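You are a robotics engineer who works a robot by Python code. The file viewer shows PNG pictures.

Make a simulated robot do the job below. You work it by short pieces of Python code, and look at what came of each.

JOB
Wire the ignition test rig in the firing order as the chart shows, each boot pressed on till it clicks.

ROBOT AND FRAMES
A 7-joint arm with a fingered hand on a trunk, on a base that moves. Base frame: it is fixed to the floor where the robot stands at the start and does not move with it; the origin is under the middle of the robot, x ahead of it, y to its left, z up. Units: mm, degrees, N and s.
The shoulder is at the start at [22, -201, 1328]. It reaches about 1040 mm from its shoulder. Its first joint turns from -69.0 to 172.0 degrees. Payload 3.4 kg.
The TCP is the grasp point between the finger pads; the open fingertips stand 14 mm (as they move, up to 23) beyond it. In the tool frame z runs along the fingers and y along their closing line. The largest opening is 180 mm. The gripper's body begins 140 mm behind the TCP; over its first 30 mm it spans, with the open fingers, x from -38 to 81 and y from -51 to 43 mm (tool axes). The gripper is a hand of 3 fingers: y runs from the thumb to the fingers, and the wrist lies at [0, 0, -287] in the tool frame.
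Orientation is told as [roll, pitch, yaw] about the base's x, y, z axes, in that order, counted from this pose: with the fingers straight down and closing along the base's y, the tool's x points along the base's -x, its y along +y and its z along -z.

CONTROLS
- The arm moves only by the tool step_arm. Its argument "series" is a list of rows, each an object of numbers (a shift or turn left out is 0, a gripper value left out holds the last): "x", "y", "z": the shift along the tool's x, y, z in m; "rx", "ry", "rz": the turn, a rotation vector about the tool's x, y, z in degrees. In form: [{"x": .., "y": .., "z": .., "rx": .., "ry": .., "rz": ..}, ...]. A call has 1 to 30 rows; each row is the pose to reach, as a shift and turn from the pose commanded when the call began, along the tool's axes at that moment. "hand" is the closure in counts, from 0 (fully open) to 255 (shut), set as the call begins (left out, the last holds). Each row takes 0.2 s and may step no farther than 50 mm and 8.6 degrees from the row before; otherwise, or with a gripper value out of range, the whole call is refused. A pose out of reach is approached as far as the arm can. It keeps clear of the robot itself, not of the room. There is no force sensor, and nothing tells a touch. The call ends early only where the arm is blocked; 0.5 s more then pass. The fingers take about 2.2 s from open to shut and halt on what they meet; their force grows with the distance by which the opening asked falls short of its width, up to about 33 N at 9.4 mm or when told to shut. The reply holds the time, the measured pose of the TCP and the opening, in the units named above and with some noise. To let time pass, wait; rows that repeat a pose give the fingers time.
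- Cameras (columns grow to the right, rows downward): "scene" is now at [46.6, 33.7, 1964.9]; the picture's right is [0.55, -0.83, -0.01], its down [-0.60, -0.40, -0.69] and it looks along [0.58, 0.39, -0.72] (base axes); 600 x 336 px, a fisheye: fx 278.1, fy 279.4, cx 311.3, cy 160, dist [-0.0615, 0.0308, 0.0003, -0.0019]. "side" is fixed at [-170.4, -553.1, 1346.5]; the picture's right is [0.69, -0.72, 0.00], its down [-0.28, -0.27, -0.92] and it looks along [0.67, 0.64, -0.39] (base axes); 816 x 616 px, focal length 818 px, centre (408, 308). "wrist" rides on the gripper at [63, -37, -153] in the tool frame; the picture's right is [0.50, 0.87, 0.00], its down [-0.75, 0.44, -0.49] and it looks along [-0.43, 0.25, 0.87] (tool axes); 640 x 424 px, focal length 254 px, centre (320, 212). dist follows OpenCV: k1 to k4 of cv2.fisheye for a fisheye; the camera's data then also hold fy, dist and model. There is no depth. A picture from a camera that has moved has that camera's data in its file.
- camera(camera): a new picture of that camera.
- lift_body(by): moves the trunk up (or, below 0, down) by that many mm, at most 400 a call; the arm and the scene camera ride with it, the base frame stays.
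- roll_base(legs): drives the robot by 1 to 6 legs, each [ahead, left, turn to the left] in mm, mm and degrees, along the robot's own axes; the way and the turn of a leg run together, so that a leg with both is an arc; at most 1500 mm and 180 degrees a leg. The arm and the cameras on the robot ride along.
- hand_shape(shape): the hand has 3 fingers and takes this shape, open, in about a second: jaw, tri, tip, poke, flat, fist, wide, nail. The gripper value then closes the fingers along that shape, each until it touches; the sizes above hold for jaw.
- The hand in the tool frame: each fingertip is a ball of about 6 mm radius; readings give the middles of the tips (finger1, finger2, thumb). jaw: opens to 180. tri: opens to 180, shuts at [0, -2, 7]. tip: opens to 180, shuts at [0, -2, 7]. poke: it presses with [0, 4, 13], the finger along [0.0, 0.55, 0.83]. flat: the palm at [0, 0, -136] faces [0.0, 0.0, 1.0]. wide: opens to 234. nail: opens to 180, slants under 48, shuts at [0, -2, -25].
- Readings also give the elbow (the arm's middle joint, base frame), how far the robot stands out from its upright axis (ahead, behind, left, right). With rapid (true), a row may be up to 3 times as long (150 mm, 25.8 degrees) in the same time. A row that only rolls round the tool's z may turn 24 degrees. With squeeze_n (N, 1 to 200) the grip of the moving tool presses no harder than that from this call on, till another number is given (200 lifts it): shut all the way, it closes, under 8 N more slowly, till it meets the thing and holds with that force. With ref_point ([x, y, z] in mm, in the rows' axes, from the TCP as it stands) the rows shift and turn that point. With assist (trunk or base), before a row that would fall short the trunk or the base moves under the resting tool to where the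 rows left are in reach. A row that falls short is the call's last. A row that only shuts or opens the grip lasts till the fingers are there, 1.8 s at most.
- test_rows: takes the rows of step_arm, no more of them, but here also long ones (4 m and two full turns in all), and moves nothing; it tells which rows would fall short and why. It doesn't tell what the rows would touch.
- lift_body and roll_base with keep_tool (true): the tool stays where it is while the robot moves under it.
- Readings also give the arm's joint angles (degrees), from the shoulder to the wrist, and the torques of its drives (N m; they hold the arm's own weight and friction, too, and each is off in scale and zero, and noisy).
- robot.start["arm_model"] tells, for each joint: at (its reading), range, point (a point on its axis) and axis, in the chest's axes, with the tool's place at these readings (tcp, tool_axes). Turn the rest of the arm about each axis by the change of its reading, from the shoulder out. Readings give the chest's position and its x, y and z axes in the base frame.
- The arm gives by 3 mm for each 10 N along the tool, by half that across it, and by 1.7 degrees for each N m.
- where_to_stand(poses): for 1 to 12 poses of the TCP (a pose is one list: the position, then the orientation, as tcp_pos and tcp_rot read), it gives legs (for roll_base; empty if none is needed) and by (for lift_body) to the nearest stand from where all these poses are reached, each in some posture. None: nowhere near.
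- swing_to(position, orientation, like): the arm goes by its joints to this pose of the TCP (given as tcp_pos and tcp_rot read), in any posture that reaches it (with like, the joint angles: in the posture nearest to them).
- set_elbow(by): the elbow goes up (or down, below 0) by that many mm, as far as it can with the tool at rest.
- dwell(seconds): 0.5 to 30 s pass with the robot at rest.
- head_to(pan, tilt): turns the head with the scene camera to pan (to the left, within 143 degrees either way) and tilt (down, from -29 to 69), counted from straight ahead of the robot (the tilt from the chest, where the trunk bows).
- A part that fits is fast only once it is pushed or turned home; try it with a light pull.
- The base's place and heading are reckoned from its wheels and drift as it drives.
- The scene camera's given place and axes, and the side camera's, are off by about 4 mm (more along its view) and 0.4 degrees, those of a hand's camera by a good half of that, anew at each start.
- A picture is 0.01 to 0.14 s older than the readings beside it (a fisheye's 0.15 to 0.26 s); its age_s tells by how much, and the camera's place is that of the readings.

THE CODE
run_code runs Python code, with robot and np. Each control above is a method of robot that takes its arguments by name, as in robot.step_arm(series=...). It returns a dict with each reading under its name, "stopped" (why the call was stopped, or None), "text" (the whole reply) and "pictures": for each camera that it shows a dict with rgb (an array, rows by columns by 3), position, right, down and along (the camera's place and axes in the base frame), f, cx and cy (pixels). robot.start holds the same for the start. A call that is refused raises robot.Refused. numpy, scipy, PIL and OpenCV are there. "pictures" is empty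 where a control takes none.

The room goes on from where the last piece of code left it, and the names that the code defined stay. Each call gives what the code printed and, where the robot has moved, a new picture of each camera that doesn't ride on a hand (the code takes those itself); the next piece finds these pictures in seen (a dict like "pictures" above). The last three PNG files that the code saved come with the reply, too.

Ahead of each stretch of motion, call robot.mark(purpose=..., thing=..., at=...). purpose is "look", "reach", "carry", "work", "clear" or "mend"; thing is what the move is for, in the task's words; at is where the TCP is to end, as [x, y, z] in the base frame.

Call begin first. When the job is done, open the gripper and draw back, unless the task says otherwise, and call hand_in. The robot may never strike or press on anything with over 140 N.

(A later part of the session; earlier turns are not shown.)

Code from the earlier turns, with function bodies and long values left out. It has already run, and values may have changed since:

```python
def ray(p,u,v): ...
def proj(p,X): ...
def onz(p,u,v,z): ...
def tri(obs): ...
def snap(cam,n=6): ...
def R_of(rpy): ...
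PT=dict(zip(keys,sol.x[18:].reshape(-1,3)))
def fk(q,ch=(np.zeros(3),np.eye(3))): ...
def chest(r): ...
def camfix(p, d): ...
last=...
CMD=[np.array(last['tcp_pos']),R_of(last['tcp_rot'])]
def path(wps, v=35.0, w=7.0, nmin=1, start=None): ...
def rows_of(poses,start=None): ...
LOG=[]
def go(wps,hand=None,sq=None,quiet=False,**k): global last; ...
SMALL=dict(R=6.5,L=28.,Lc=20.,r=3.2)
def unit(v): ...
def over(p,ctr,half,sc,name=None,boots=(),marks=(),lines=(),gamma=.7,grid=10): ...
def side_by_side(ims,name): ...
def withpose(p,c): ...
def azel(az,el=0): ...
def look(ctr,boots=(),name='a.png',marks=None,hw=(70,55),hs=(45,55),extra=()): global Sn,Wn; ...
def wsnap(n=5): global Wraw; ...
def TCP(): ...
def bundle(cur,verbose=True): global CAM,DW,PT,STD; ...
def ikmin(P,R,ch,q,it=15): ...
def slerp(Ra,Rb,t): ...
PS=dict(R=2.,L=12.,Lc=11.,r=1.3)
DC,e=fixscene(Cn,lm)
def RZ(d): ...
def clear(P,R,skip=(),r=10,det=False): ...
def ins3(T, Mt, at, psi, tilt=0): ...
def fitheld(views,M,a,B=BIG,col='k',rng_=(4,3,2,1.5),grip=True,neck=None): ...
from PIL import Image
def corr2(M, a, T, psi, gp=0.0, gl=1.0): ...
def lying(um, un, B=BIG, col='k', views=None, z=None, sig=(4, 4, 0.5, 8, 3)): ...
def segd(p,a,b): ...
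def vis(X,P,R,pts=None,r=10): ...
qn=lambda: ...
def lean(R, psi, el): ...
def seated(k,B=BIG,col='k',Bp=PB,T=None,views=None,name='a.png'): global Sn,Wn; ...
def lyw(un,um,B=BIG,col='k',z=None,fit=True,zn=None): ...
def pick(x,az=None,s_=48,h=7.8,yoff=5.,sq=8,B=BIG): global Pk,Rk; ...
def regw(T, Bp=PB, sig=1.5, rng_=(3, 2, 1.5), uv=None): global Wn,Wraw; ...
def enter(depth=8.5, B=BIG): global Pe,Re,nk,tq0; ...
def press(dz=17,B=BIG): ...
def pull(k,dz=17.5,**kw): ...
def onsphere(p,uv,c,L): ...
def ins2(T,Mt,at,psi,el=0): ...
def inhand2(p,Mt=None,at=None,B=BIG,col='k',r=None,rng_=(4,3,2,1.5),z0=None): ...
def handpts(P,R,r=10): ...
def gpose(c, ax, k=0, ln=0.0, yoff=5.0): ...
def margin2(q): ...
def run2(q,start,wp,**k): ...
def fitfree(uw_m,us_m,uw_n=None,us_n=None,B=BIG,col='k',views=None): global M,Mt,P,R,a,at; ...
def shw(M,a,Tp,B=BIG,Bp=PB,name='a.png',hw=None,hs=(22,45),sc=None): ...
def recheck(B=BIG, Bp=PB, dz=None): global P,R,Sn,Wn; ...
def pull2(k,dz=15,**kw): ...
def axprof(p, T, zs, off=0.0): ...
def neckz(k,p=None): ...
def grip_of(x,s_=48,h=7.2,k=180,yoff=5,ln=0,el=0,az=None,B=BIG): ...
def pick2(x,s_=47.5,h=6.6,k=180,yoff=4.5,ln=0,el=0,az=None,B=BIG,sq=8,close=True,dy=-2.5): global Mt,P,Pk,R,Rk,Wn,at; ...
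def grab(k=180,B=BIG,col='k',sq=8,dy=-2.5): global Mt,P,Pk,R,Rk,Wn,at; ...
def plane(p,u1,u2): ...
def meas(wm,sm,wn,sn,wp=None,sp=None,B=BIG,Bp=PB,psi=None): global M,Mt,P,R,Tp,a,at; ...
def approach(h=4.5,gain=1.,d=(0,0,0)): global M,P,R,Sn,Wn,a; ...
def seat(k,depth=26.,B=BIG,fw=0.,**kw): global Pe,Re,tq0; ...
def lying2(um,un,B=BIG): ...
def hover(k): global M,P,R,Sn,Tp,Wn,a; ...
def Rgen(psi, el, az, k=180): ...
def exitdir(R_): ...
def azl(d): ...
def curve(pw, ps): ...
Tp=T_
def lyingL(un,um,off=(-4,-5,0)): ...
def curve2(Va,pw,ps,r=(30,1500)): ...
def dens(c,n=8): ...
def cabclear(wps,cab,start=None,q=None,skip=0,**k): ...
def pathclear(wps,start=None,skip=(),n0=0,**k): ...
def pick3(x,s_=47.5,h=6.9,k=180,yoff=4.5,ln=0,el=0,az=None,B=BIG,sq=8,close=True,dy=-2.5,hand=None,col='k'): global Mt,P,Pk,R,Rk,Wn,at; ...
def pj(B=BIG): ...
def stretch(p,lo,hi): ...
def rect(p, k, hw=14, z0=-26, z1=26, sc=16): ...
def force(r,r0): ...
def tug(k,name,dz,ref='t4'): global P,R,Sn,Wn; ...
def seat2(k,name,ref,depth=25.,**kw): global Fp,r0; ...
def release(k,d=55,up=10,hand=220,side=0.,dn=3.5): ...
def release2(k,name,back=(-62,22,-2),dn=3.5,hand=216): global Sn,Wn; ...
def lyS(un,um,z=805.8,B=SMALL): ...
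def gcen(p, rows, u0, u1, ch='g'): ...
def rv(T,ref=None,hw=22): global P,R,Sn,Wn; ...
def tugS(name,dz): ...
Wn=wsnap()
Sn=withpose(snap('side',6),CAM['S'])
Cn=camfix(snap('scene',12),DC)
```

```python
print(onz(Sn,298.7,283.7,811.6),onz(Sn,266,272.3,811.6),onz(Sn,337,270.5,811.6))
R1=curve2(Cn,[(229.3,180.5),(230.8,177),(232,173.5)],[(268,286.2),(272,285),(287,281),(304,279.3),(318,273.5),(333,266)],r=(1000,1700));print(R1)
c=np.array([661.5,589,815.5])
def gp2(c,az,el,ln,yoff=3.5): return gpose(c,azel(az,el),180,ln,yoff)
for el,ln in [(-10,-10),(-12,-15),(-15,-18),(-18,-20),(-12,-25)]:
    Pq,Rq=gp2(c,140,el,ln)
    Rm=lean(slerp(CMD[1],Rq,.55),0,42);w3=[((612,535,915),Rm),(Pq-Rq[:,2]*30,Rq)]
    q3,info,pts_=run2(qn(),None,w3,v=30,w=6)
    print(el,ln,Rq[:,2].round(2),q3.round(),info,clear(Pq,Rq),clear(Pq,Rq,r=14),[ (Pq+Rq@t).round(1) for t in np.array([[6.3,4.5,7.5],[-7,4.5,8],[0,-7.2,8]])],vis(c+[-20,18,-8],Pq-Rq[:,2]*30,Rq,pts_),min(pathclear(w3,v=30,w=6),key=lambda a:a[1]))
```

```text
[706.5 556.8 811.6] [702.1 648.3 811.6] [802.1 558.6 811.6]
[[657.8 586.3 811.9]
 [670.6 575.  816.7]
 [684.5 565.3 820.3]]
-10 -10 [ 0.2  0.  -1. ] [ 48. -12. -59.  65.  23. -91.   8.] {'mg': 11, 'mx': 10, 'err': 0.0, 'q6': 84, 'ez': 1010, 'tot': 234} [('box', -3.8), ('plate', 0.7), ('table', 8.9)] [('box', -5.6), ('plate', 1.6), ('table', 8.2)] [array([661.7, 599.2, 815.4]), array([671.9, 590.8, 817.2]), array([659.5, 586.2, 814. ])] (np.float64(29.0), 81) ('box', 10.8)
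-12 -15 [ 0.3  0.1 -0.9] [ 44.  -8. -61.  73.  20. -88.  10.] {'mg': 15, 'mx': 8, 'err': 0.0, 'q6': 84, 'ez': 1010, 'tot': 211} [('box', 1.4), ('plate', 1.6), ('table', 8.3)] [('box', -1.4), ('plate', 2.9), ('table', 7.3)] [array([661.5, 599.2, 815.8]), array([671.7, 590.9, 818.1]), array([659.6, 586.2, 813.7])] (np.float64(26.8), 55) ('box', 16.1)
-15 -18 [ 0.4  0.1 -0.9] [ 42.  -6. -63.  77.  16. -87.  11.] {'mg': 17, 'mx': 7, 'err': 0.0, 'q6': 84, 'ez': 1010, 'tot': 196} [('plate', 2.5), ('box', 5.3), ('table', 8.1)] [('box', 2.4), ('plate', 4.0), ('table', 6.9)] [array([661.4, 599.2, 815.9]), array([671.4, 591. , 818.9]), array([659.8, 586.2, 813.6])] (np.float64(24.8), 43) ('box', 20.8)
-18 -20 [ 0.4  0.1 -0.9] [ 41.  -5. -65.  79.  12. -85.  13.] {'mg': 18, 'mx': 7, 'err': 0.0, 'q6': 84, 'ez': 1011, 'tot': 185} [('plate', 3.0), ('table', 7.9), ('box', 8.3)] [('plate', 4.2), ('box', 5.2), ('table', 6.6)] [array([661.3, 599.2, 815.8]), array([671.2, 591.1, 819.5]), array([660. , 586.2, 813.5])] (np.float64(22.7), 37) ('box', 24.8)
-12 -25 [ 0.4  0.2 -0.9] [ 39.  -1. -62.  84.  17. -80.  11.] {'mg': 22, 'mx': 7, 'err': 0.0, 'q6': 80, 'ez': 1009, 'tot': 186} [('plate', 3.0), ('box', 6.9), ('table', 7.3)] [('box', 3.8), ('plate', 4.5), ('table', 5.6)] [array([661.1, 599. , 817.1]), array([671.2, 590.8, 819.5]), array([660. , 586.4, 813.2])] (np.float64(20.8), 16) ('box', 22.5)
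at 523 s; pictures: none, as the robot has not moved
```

```python
Pq,Rq=gp2(c+[-1,0,-1],140,-13,-16)
Rm=lean(slerp(CMD[1],Rq,.55),0,42);w3=[((618,540,912),Rm),(Pq-Rq[:,2]*30,Rq)]
print(run2(qn(),None,w3,v=30,w=6)[:2],pathclear(w3,v=30,w=6))
robot.mark(purpose='reach',thing='free boot of the red wire',at=Pq.round().tolist())
go(w3,hand=228,v=30,w=6)
x=np.array([630,616,805.6,140,0.])
look(c+[-8,7,-4],boots=[(x[:3],azel(140,-10),SMALL)],extra=[c],hs=(36,40))
Image.fromarray((255*(Wn['rgb']/255.)**.7).astype(np.uint8)).resize((1280,848),Image.BICUBIC).save('b.png')
```

```text
(array([ 43.2,  -7.4, -61.7,  74.1,  18.4, -87.8,  10.4]), {'mg': 16, 'mx': 7, 'err': 0.0, 'q6': 84, 'ez': 1011, 'tot': 199}) [('coil', 63.9), ('coil', 72.3), ('coil', 80.5), ('box', 85.1), ('box', 82.1), ('box', 78.8), ('box', 71.8), ('box', 63.9), ('box', 54.9), ('box', 44.2), ('box', 28.2), ('box', 18.3)]
t 525.6 n 12 tcp [648.8, 589.1, 850.2] err [-1.   0.1  0. ] [-0.1 -0.2  0.2] w 18.7 tips [[13.4, 7.7, 6.7], [-12.4, 8.1, 7.5], [-0.4, -15.8, 7.2]] q [ 43.  -8. -62.  74.  18. -88.  10.]
at 526 s; pictures: scene, side, a.png, b.png
```

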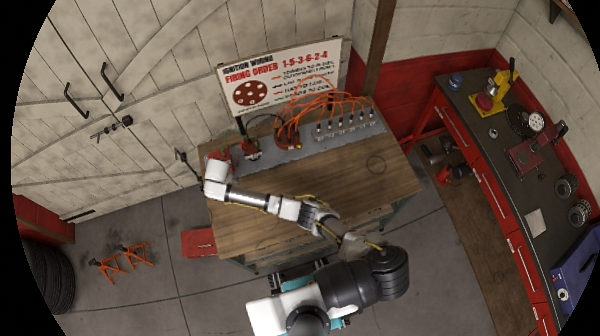

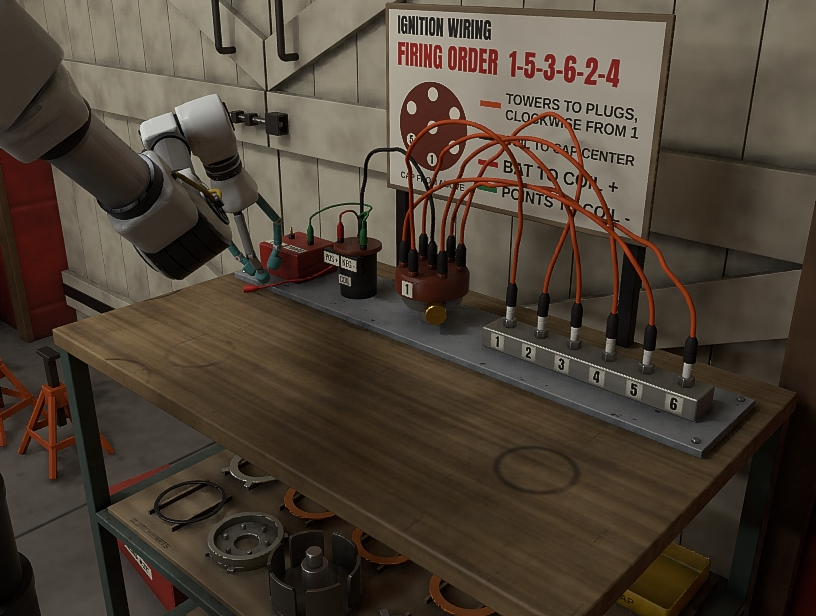

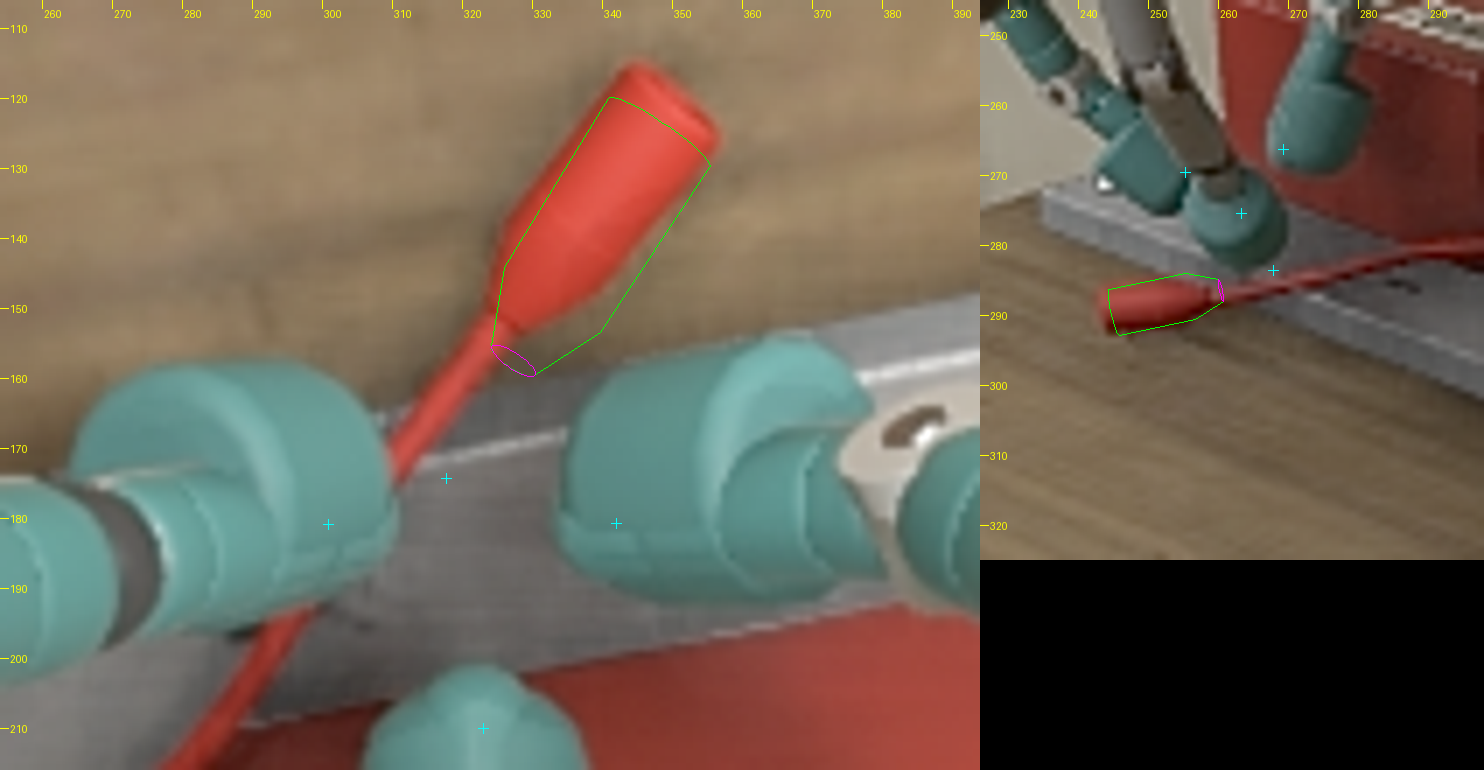

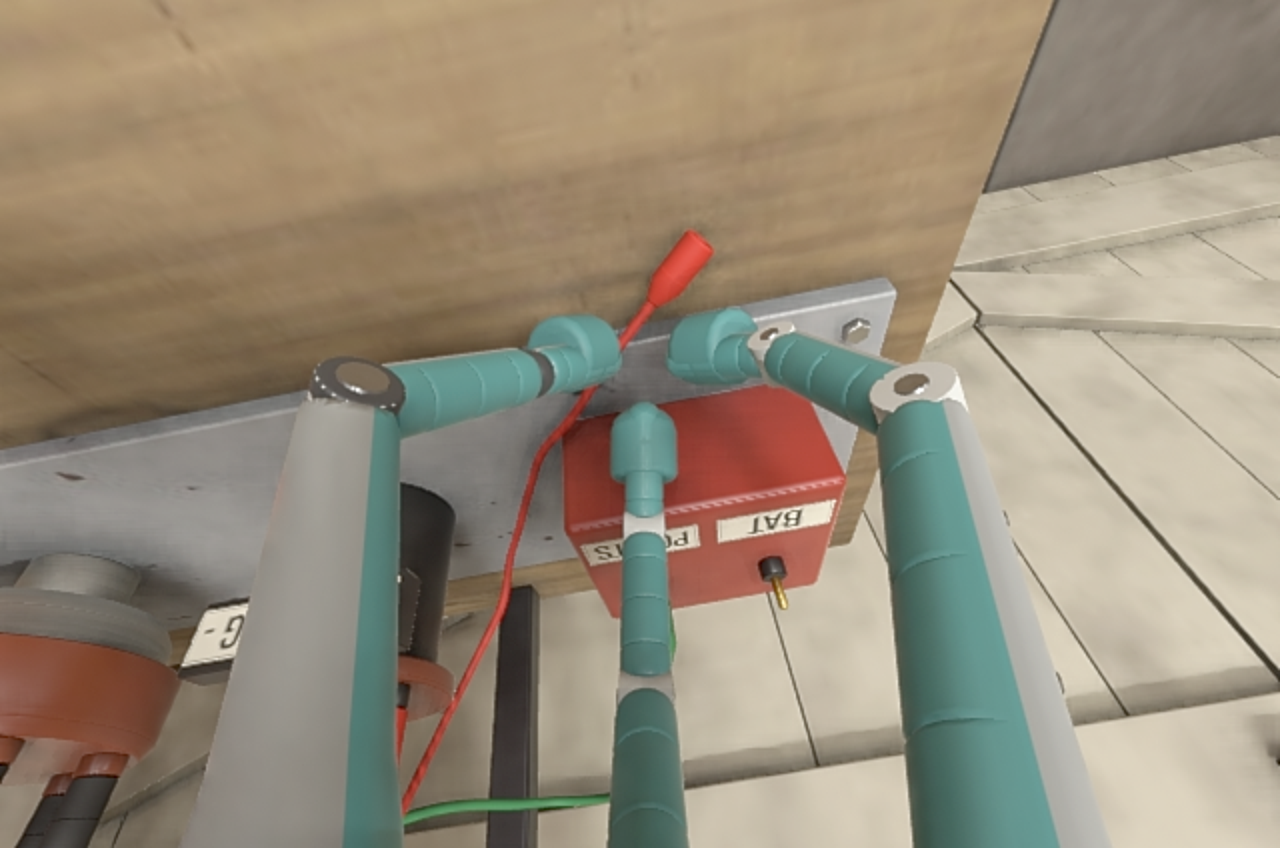

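```python
Sn=withpose(snap('side',12),CAM['S'])
over(Sn,[265,286],(28,14),28,'a.png',gamma=.55,grid=5)
M,e=tri([(Wn,350.3,120.6),(Sn,244,289.3)]);N_,e2=tri([(Wn,325.5,152.3),(Sn,259.3,287.3)]);print(M,N_,np.linalg.norm(M-N_),e,e2)
RW=curve([(325.5,152.3),(318,163),(311,173),(294.5,195),(287,208),(280,215)],[(259.3,287.3),(265,286.4),(272,285),(280,282.8),(287,281),(295,280),(304,279.3)]);print(RW)
print(onz(Wn,314,172,811.6),onz(Wn,334,168,811.6),onz(Wn,385,158.8,811.6),onz(Wn,333,202,811.6),onz(Wn,376,192.8,811.6))
print(onz(Wn,283.5,265,871),onz(Wn,421,240,871))
```

```text
[627.5 617.3 806.1] [647.2 597.2 809.9] 28.362781686075188 [array([-0.3,  1.1]), array([-0.4,  0.2])] [array([-0.1,  0.8]), array([-0.3,  0.2])]
[[646.7 597.4 809.6]
 [653.6 590.6 811.8]
 [660.6 583.9 813.5]
 [675.1 567.6 819.7]
 [685.7 559.  822.5]
 [691.1 551.7 824.1]]
[661.8 586.3 811.6] [661.4 602.3 811.6] [661.2 642.7 811.6] [700.2 598.2 811.6] [698.  637.3 811.6]
[692.7 553.  871. ] [690.7 653.7 871. ]
at 526 s; pictures: a.png
```

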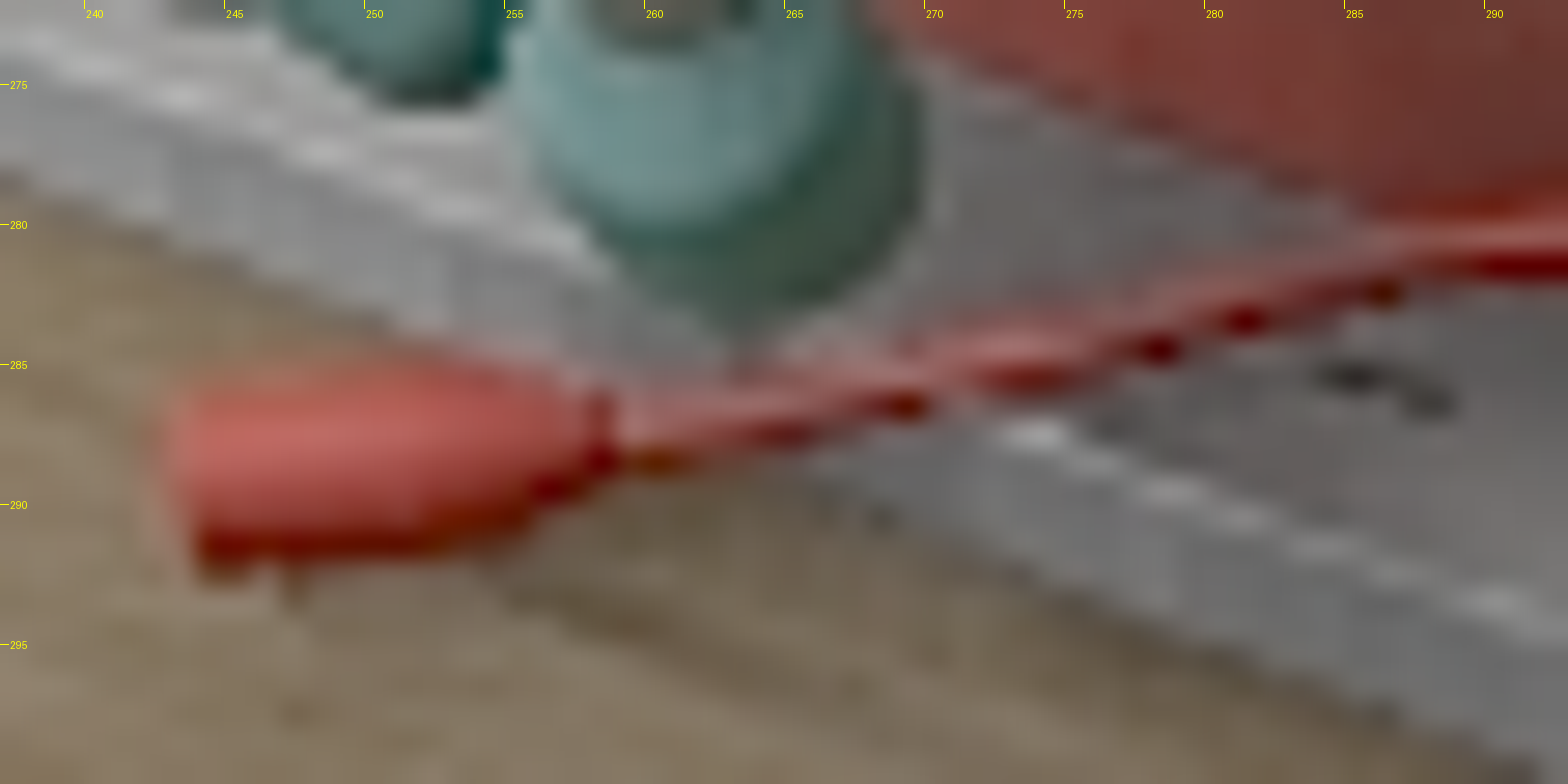

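```python
c=np.array([654.9,589.4,812.6]);E=TCP()[0]-CMD[0];print(E);E[2]=.3
Pq,Rq=gp2(c,135,-16,-22);print(Rq[:,2],clear(Pq,Rq,r=15),[ (Pq+Rq@t).round(1) for t in np.array([[13.4,7.7,7],[-12.4,8.1,7.5],[0,-15.8,7.2],[6.3,3,7.5],[-7,3,8],[0,-8.7,8]])])
Pq=Pq-E
robot.mark(purpose='reach',thing='free boot of the red wire',at=Pq.round().tolist())
go([(Pq-Rq[:,2]*13,Rq),(Pq,Rq)],v=10,w=4,nmin=4);print(last['joint torques'])
look(c+[-8,7,-2],boots=[(M,unit(M-N_),SMALL)],extra=[c],hs=(36,40));P,R=TCP();print('wire in tool',[(R.T@(w-P)).round(1) for w in RW[:4]])
```

```text
[ 0.4  0.1 -0.2]
[ 0.4  0.1 -0.9] [('plate', 2.3), ('table', 2.9), ('box', 11.5)] [array([652.3, 606.7, 813. ]), array([670.3, 589.5, 819.8]), array([647.8, 580.4, 808.1]), array([654.6, 598.5, 812.8]), array([663.8, 589.5, 816.1]), array([652.3, 585.7, 809.9])]
t 526.9 n 5 tcp [652.3, 592.0, 819.4] err [-1.1  0.8 -0.5] [ 0.1  0.2 -0.1] w 18.7 tips [[13.4, 7.7, 6.7], [-12.4, 8.1, 7.5], [-0.3, -14.8, 6.7]] q [ 39.  -7. -64.  74.  10. -80.  17.]
[18.77, -11.51, 3.18, 5.42, -1.06, 0.24, -0.12]
wire in tool [array([11.5, -2. ,  7.4]), array([ 1.6, -2.2,  7.9]), array([-8.2, -2.3,  9. ]), array([-30.8,  -3.5,   8.5])]
at 527 s; pictures: scene, side, a.png
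```

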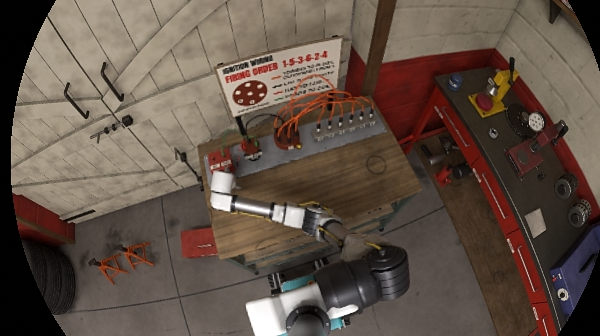

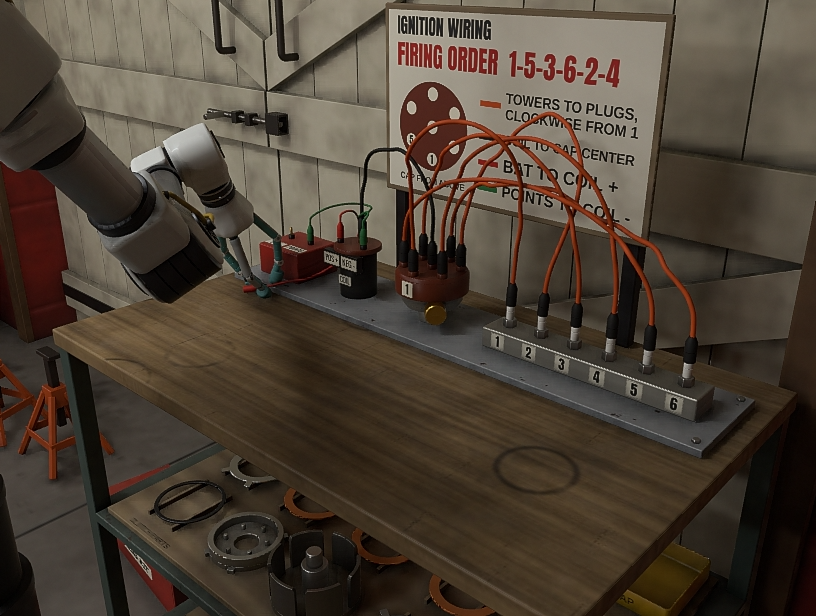

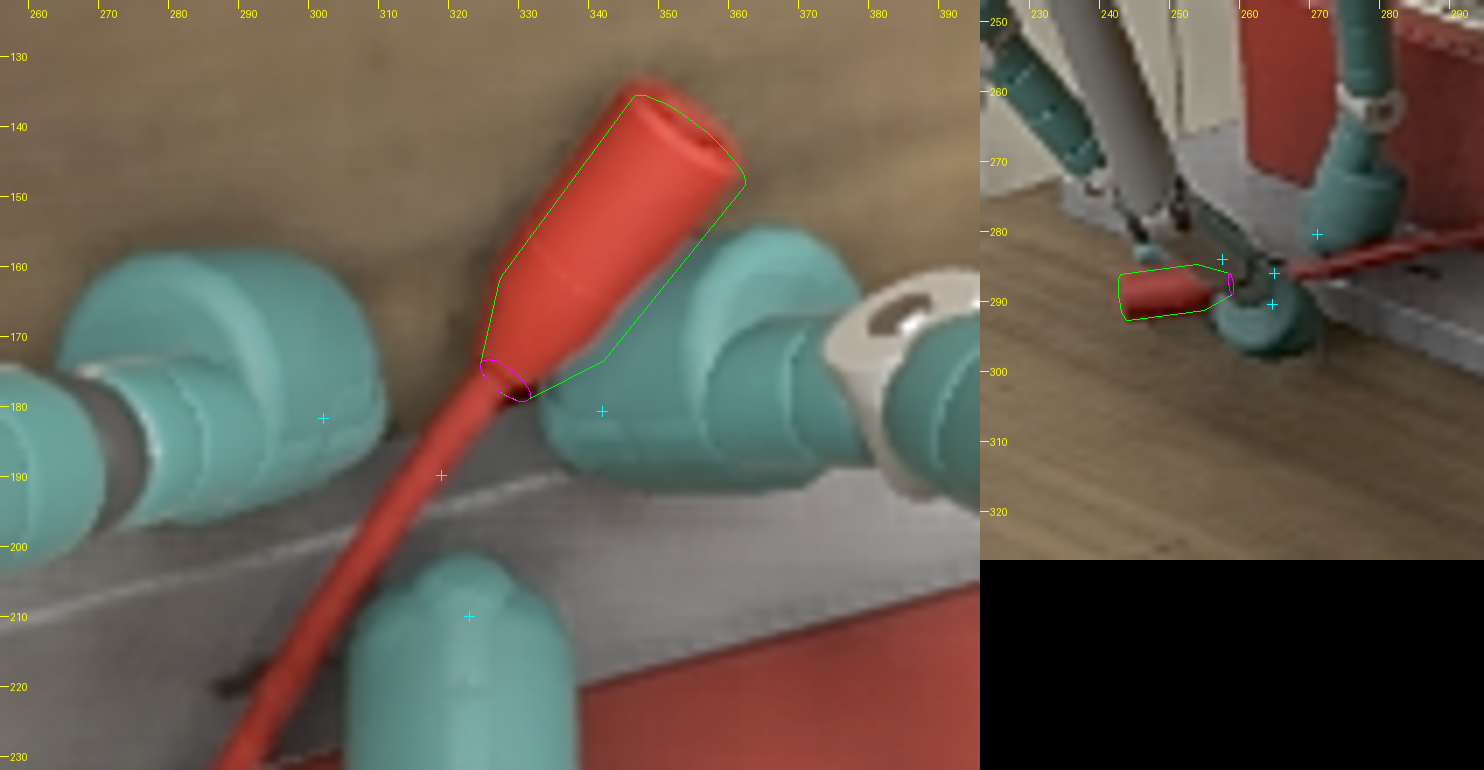

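```python
go([(CMD[0]+CMD[1]@[0,-1.5,0.3],CMD[1])],hand=255,sq=8,nmin=9);Pk,Rk=CMD[0].copy(),CMD[1].copy();print(last['joint torques'])
look(c+[-8,7,-2],hs=(36,40))
```

```text
t 529.5 n 9 tcp [652.3, 590.3, 819.9] err [-0.3  0.1  0.8] [0.1 0.  0. ] w 0.2 tips [[6.3, 3.0, 7.8], [1.5, 3.0, 6.2], [0.9, -8.7, 7.4]] q [ 38.  -7. -64.  74.  10. -80.  17.]
[16.58, -9.87, 3.51, 4.99, -0.81, 0.02, -0.25]
at 530 s; pictures: scene, side, a.png
```

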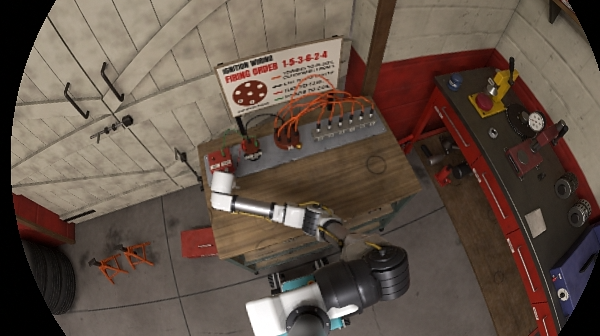

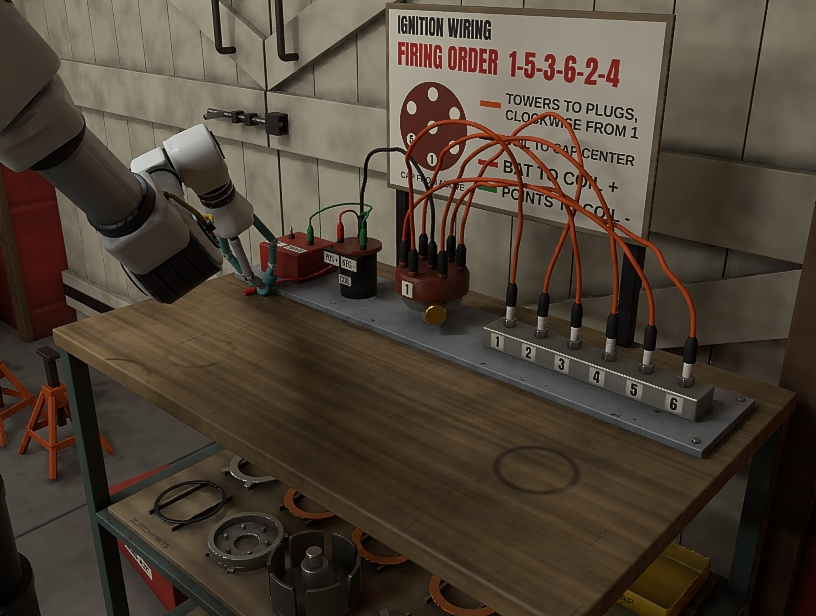

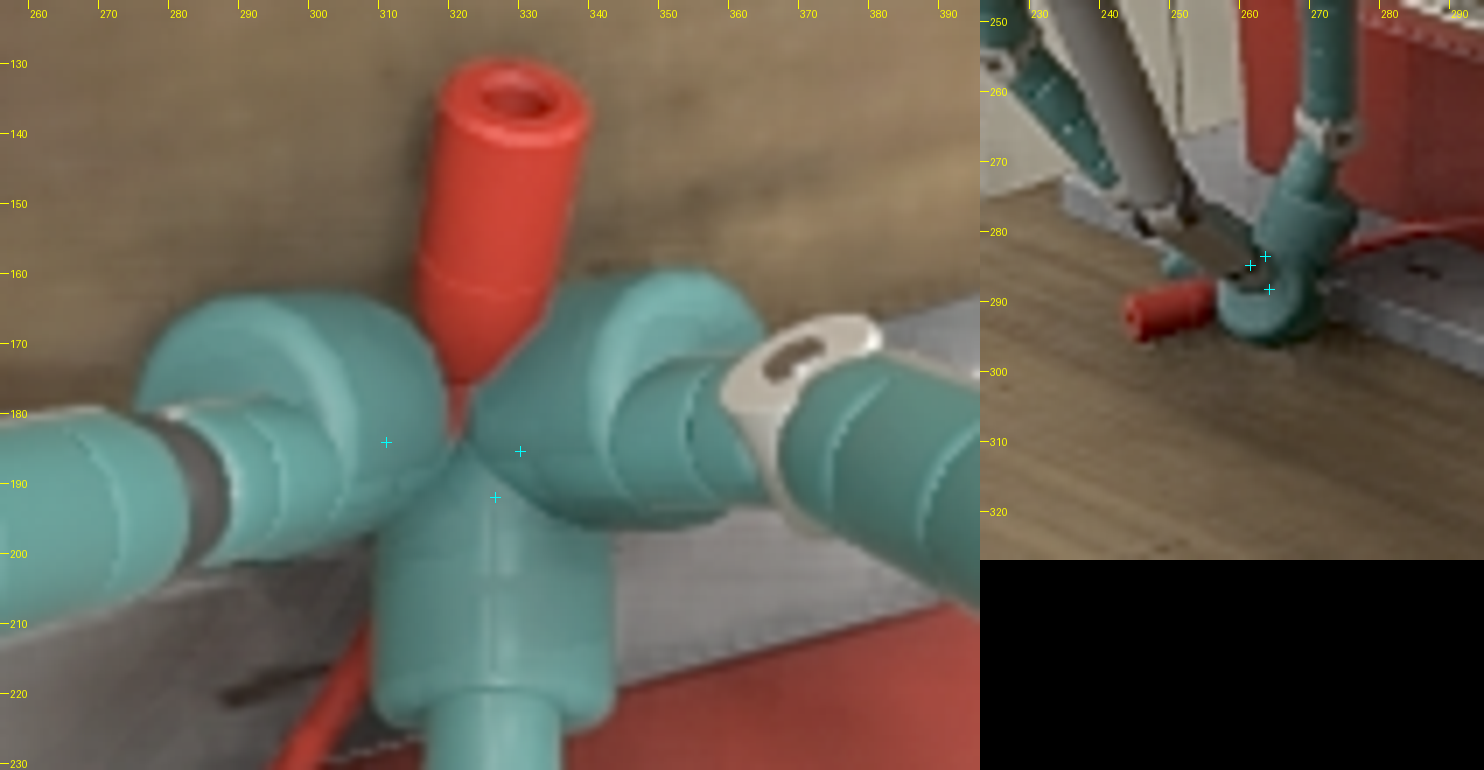

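```python
robot.mark(purpose='carry',thing='red wire to BAT',at=(PT['bat']+[-8,0,55]).round().tolist())
go([(Pk+[-8,-2,30],Rk)],v=11)
Wn=wsnap();Sn=withpose(snap('side',6),CAM['S']);P,R=TCP()
Mt=np.array([36,-14,6.]);at=unit(Mt-[11,-5,8])
side_by_side([over(Wn,P+R@Mt*.4,(45,55),8,boots=[(P+R@Mt,R@at,SMALL)]),over(Sn,P+R@Mt*.4,(30,32),14,boots=[(P+R@Mt,R@at,SMALL)],gamma=.55)],'a.png')
```

```text
t 531.0 n 4 tcp [645.2, 588.0, 847.3] err [ 0.6 -0.2 -1.8] [0.1 0.1 0. ] w 0.2 tips [[5.5, 3.1, 8.7], [1.5, 3.0, 6.2], [0.9, -8.7, 7.4]] q [ 39.  -6. -63.  79.  10. -85.  16.]
at 531 s; pictures: scene, side, a.png
```

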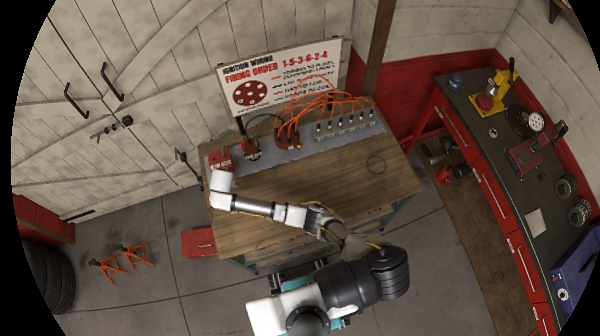

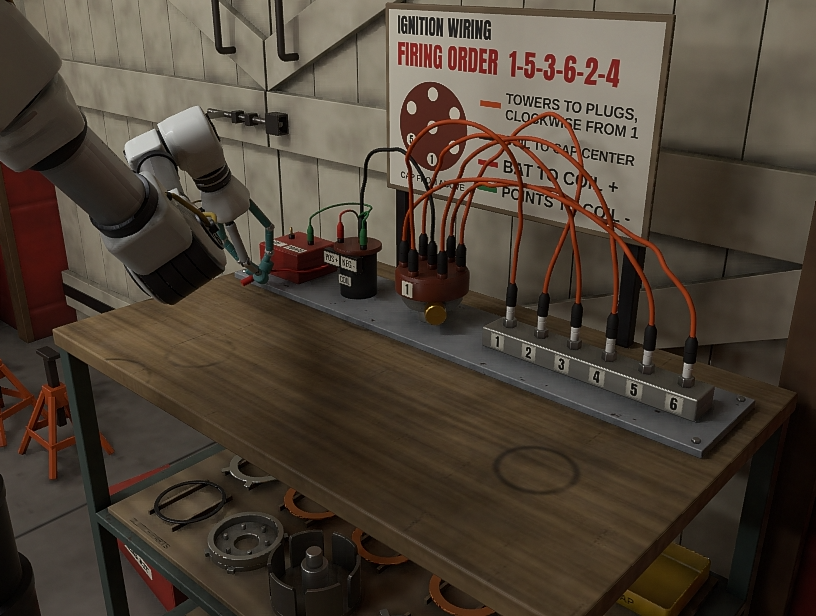

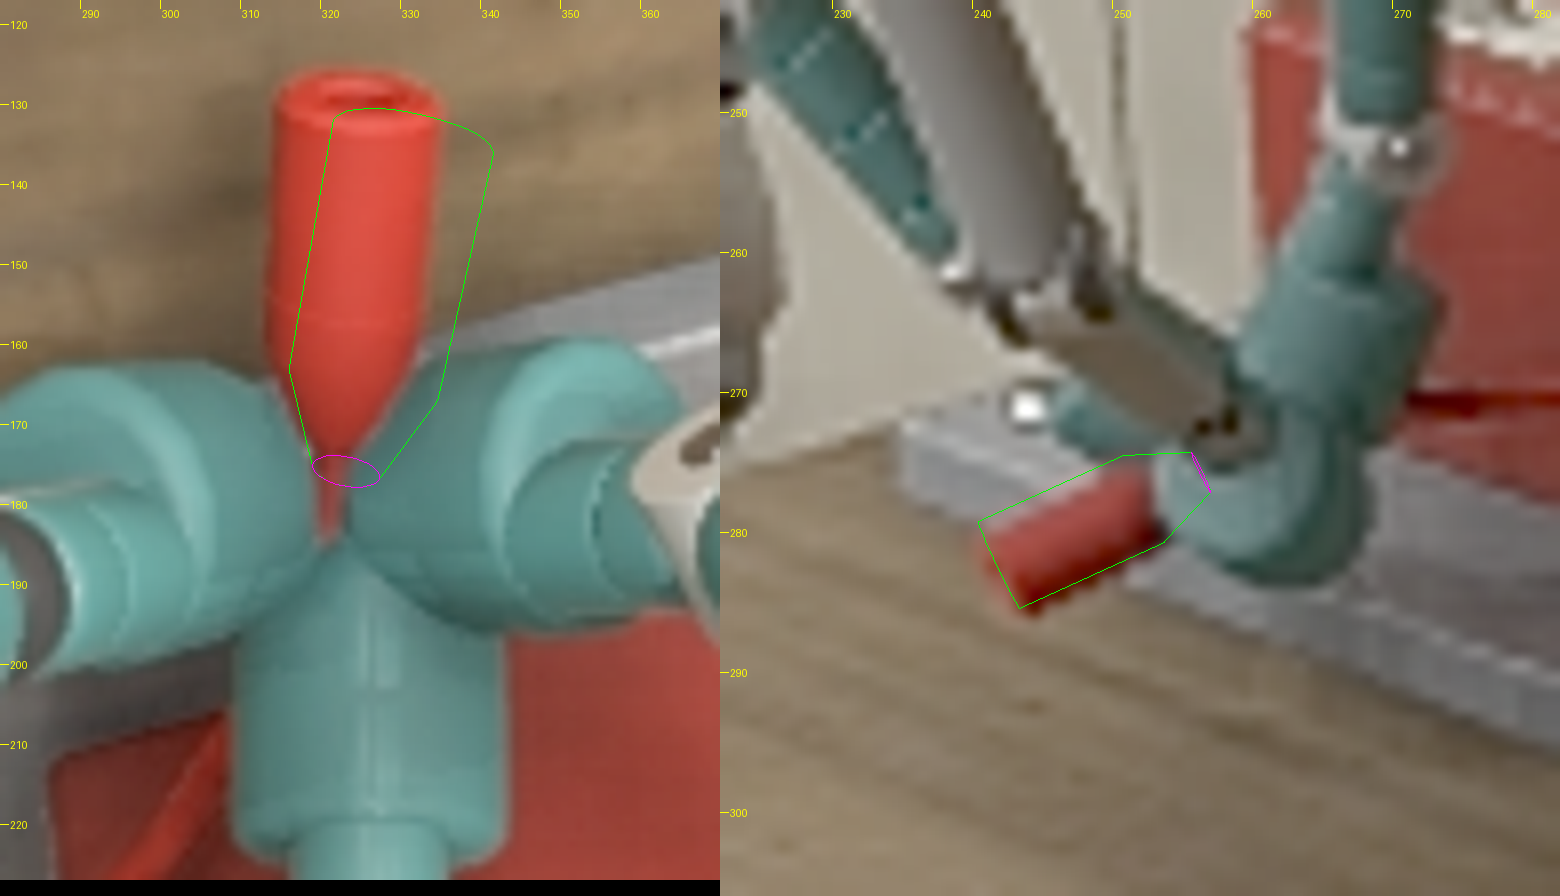

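```python
M,e=tri([(Wn,325,129.7),(Sn,242.5,283)]);a=unit(np.cross(plane(Wn,(325,129.7),(321.3,173)),plane(Sn,(242.5,283),(252,277.9))));a*=np.sign(a@R[:,0])
Mt=R.T@(M-P);at=R.T@a;print(Mt,at,Mt-28*at,e,proj(Wn,M-28*a))
for psi in (-8,0,8):
  for tilt in (0,6,12):
    Pi,Ri=ins3(PT['bat']+[0,0,16],Mt,at,psi,tilt)
    wps=[((655,605,925),lean(slerp(CMD[1],Ri,.45),psi+3,42)),(Pi+[-38,-3,14],slerp(CMD[1],Ri,.9)),(Pi,Ri)]
    q,info,pts_=run2(qn(),None,wps,v=25,w=5.5)
    Pe_,Re_=ins3(PT['bat']+[0,0,-18],Mt,at,psi,tilt)
    q5,e5,p5=ikmin(Pe_,Re_,chest(last),q,6)
    print(psi,tilt,q.round(),info,min(pathclear(wps,v=25,w=5.5,skip=('bat',)),key=lambda a:a[1]),clear(Pe_,Re_,skip=('bat',)),Ri[:,2],vis(PT['bat'],Pi,Ri,pts_),p5[5].round())
```

```text
[ 35.3 -18.3   4.9] [ 0.9 -0.4 -0.1] [10.1 -6.3  6.9] [array([-0. ,  2.1]), array([-0.5,  0.5])] [321.3 174.9]
-8 0 [  45.  -23. -103.   19.  -42.  -73.   63.] {'mg': 0, 'mx': 15, 'err': 46.3, 'q6': 73, 'ez': 1038, 'tot': 252} ('box', 30.7) [('table', 6.2), ('box', 8.9), ('pts', 28.1)] [ 1.  -0.2  0.1] (np.float64(18.4), 161) [497. 584. 858.]
-8 6 [ 47. -22. -98.  31. -38. -74.  55.] {'mg': 1, 'mx': 12, 'err': 0.0, 'q6': 74, 'ez': 1038, 'tot': 222} ('box', 30.8) [('box', 13.9), ('table', 23.9), ('pts', 26.3)] [ 1.  -0.2 -0. ] (np.float64(20.6), 149) [489. 636. 904.]
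-8 12 [ 48. -19. -94.  38. -33. -74.  48.] {'mg': 4, 'mx': 10, 'err': 0.0, 'q6': 74, 'ez': 1037, 'tot': 198} ('box', 30.8) [('box', 17.0), ('pts', 24.4), ('table', 42.0)] [ 1.  -0.2 -0.1] (np.float64(23.0), 131) [475. 677. 954.]
0 0 [ 45. -15. -98.  36. -50. -70.  60.] {'mg': 8, 'mx': 11, 'err': 0.0, 'q6': 70, 'ez': 1036, 'tot': 234} ('box', 30.6) [('table', 6.2), ('box', 6.5), ('pts', 23.9)] [ 1.  -0.   0.1] (np.float64(13.0), 114) [461. 638. 894.]
0 6 [ 46. -13. -94.  44. -45. -69.  52.] {'mg': 10, 'mx': 10, 'err': 0.0, 'q6': 69, 'ez': 1036, 'tot': 209} ('box', 30.8) [('box', 10.9), ('pts', 22.3), ('table', 23.9)] [ 1. -0. -0.] (np.float64(15.9), 98) [465. 638. 924.]
0 12 [ 47. -11. -91.  50. -38. -68.  44.] {'mg': 12, 'mx': 8, 'err': 0.0, 'q6': 68, 'ez': 1036, 'tot': 187} ('box', 30.8) [('box', 15.6), ('pts', 20.6), ('table', 42.0)] [ 1.  -0.  -0.1] (np.float64(19.3), 88) [472. 638. 954.]
8 0 [ 44.  -7. -93.  45. -59. -63.  59.] {'mg': 16, 'mx': 10, 'err': 0.0, 'q6': 63, 'ez': 1027, 'tot': 244} ('pts', 28.4) [('box', 2.6), ('table', 6.2), ('pts', 19.0)] [1.  0.1 0.1] (np.float64(5.9), 78) [463. 597. 894.]
8 6 [ 45.  -6. -90.  52. -52. -61.  50.] {'mg': 17, 'mx': 9, 'err': 0.0, 'q6': 61, 'ez': 1029, 'tot': 219} ('pts', 29.4) [('box', 7.9), ('pts', 17.4), ('table', 23.9)] [ 1.   0.1 -0. ] (np.float64(9.1), 67) [467. 597. 924.]
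8 12 [ 45.  -5. -88.  57. -44. -60.  42.] {'mg': 18, 'mx': 8, 'err': 0.0, 'q6': 60, 'ez': 1030, 'tot': 195} ('pts', 30.4) [('box', 13.3), ('pts', 15.7), ('table', 42.0)] [ 1.   0.1 -0.1] (np.float64(13.3), 61) [474. 598. 954.]
at 531 s; pictures: none, as the robot has not moved
```

```python
o=[]
for l in LOG:
    Rr=R_of(l['tcp_rot']);Pp=np.array(l['tcp_pos']);w=Pp+Rr@[0,0,-287];cam=Pp+Rr@[63,-37,-165]
    o.append((round(w[2]),round(cam[2]),l['t'],w.round().tolist(),np.round(l['joint angles']).tolist()))
for r_ in sorted(o)[:8]: print(r_)
print(sorted(o,key=lambda a:a[1])[:3])
for tilt in (6,8,10,12):
    Pe_,Re_=ins3(PT['bat']+[0,0,-18],Mt,at,0,tilt);print(tilt,(Pe_+Re_@[0,0,-287]).round(),(Pe_+Re_@[63,-37,-165]).round(),clear(Pe_,Re_,skip=('bat',)))
```

```text
(949, 870, 160.7, [496.0, 189.0, 949.0], [46.0, 43.0, -91.0, 80.0, -36.0, -73.0, 43.0])
(952, 871, 378.3, [491.0, -4.0, 952.0], [50.0, 58.0, -98.0, 71.0, -48.0, -52.0, 70.0])
(954, 874, 168.1, [498.0, 187.0, 954.0], [46.0, 44.0, -92.0, 81.0, -36.0, -72.0, 43.0])
(955, 875, 161.9, [495.0, 190.0, 955.0], [46.0, 44.0, -91.0, 82.0, -36.0, -73.0, 41.0])
(957, 876, 155.9, [497.0, 190.0, 957.0], [46.0, 44.0, -91.0, 82.0, -36.0, -73.0, 42.0])
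(962, 878, 312.2, [491.0, 52.0, 962.0], [34.0, 54.0, -72.0, 77.0, -48.0, -50.0, 48.0])
(962, 879, 379.5, [491.0, -6.0, 962.0], [52.0, 60.0, -99.0, 74.0, -46.0, -52.0, 68.0])
(962, 880, 382.0, [490.0, -5.0, 962.0], [52.0, 60.0, -99.0, 74.0, -46.0, -52.0, 68.0])
[(949, 870, 160.7, [496.0, 189.0, 949.0], [46.0, 43.0, -91.0, 80.0, -36.0, -73.0, 43.0]), (952, 871, 378.3, [491.0, -4.0, 952.0], [50.0, 58.0, -98.0, 71.0, -48.0, -52.0, 70.0]), (954, 874, 168.1, [498.0, 187.0, 954.0], [46.0, 44.0, -92.0, 81.0, -36.0, -72.0, 43.0])]
6 [465. 638. 924.] [584. 629. 847.] [('box', 10.9), ('pts', 22.3), ('table', 23.9)]
8 [467. 638. 934.] [584. 629. 853.] [('box', 12.5), ('pts', 21.7), ('table', 29.9)]
10 [469. 638. 944.] [583. 629. 859.] [('box', 14.1), ('pts', 21.1), ('table', 35.9)]
12 [472. 638. 954.] [583. 629. 865.] [('box', 15.6), ('pts', 20.6), ('table', 42.0)]
at 531 s; pictures: none, as the robot has not moved
```

```python
l=[l for l in LOG if abs(l['t']-517.6)<.05][0];p_,R__,pts_,ax_=fk(np.array(l['joint angles']),chest(l));print(pts_.round(),ax_.round(2))
for uv in [(235,333),(215,328),(281,272),(180,295),(165,300)]:
    o_,d_=ray(Sn,*uv);X=o_+np.arange(700,1600,1.)[:,None]*d_
    ds=segd(X,pts_[3],pts_[5]);i=ds.argmin();print(uv,X[i].round(),ds[i].round(),np.linalg.norm(X[i]-pts_[5]).round())
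Pe_,Re_=ins3(PT['bat']+[0,0,-18],Mt,at,0,9)
Pi,Ri=ins3(PT['bat']+[0,0,16],Mt,at,0,9)
wps=[((655,605,925),lean(slerp(CMD[1],Ri,.45),3,42)),(Pi+[-38,-3,14],slerp(CMD[1],Ri,.9)),(Pi,Ri)]
q,info,_=run2(qn(),None,wps+[(Pe_,Re_)],v=25,w=5.5);print(q,info);p_,R__,p2,a2=fk(q,chest(last));print(p2.round(),a2.round(2))
print(robot.test_rows(series=rows_of(path(wps+[(Pe_,Re_)],v=25,w=5.5)))['text'])
```

```text
[[  52.  289. 1330.]
 [  53.  214. 1330.]
 [ 125.  196. 1242.]
 [ 300.  185. 1035.]
 [ 354.  274.  980.]
 [ 439.  510.  977.]
 [ 494.  505.  971.]] [[ 0.  -1.   0. ]
 [-0.8 -0.  -0.6]
 [ 0.6 -0.2 -0.8]
 [ 0.8 -0.1  0.7]
 [ 0.3  0.9 -0.3]
 [ 0.1  0.2  1. ]
 [ 1.  -0.1 -0.1]]
(235, 333) [295. 155. 974.] 68.0 383.0
(215, 328) [280. 170. 981.] 60.0 375.0
(281, 272) [ 354.  143. 1034.] 68.0 381.0
(180, 295) [ 270.  220. 1009.] 47.0 338.0
(165, 300) [ 255.  227. 1005.] 64.0 339.0
[ 45.1 -14.4 -95.3  38.5 -43.1 -66.1  54.1] {'mg': 9, 'mx': 9, 'err': 0.0, 'q6': 66, 'ez': 1036, 'tot': 223}
[[  55.  290. 1328.]
 [  56.  215. 1329.]
 [ 134.  244. 1249.]
 [ 309.  342. 1066.]
 [ 371.  414.  996.]
 [ 468.  638.  939.]
 [ 523.  637.  935.]] [[ 0.  -1.   0. ]
 [-0.7 -0.  -0.7]
 [ 0.7  0.2 -0.7]
 [ 0.7  0.1  0.7]
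 [ 0.4  0.8 -0.5]
 [ 0.1  0.5  0.9]
 [ 1.  -0.  -0.1]]
every row is in reach
fingertips at the last pose, as now bent (base frame): [[763.0, 638.0, 909.0], [760.0, 636.0, 914.0], [762.0, 626.0, 910.0]]
at 531 s; pictures: scene, side
```

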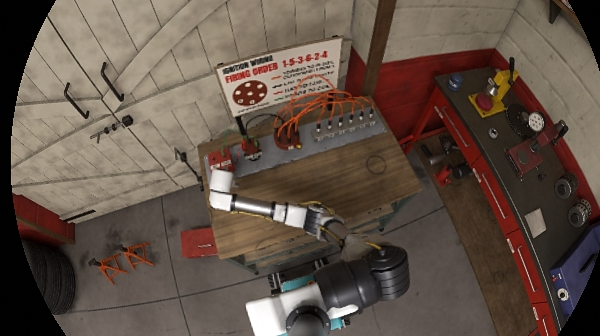

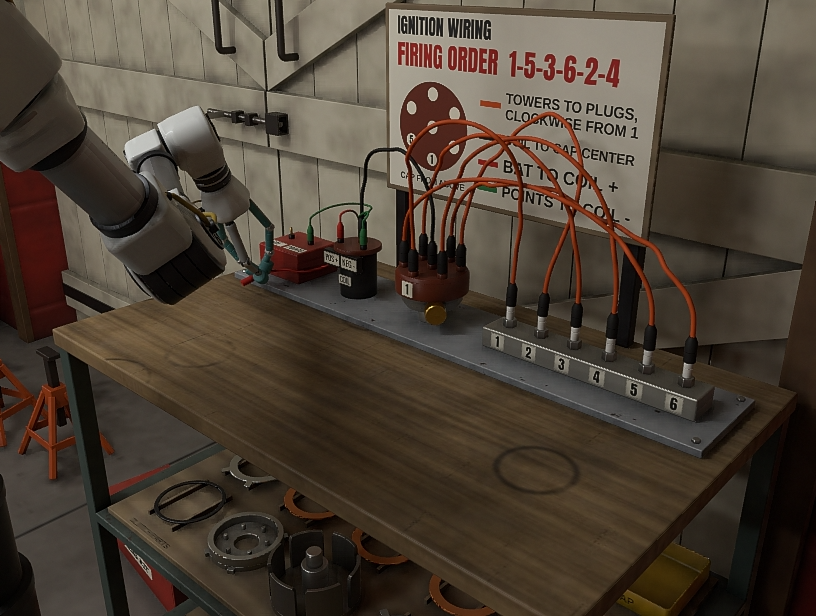

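```python
Pi,Ri=ins3(PT['bat']+[0,0,16],Mt,at,2,8)
wps=[((655,605,925),lean(slerp(CMD[1],Ri,.45),4,42)),(Pi+[-38,-3,14],slerp(CMD[1],Ri,.9)),(Pi,Ri)]
print([np.round(p+r@Mt).tolist() for p,r in path(wps,v=22,w=5)],min(pathclear(wps,v=22,w=5,skip=('bat',)),key=lambda a:a[1]))
robot.mark(purpose='carry',thing='red wire to BAT',at=Pi.round().tolist())
go(wps,v=22,w=5)
hover('bat');shw(M,a,Tp,SMALL,PS);pj(SMALL)
```

```text
[[613.0, 600.0, 837.0], [616.0, 603.0, 853.0], [620.0, 605.0, 868.0], [624.0, 607.0, 881.0], [630.0, 610.0, 890.0], [635.0, 612.0, 896.0], [643.0, 615.0, 901.0], [652.0, 618.0, 907.0], [662.0, 621.0, 911.0], [674.0, 624.0, 916.0], [687.0, 626.0, 919.0], [703.0, 629.0, 922.0], [724.0, 631.0, 920.0], [745.0, 631.0, 912.0], [756.0, 632.0, 908.0]] ('box', 30.6)
t 534.6 n 15 tcp [754.4, 632.8, 948.8] err [ 1.  -0.2  0.7] [-0.  -0.1  0.1] w 0.2 tips [[5.5, 3.1, 8.7], [0.2, 3.0, 6.3], [0.9, -8.7, 7.4]] q [ 46. -11. -94.  47. -43. -67.  49.]
[325.  131.8] [291.8 219.2] [321.3 174.9] [292.6 204.5] [330.6 102.2] [291.4 227.4]
at 535 s; pictures: scene, side, a.png
```

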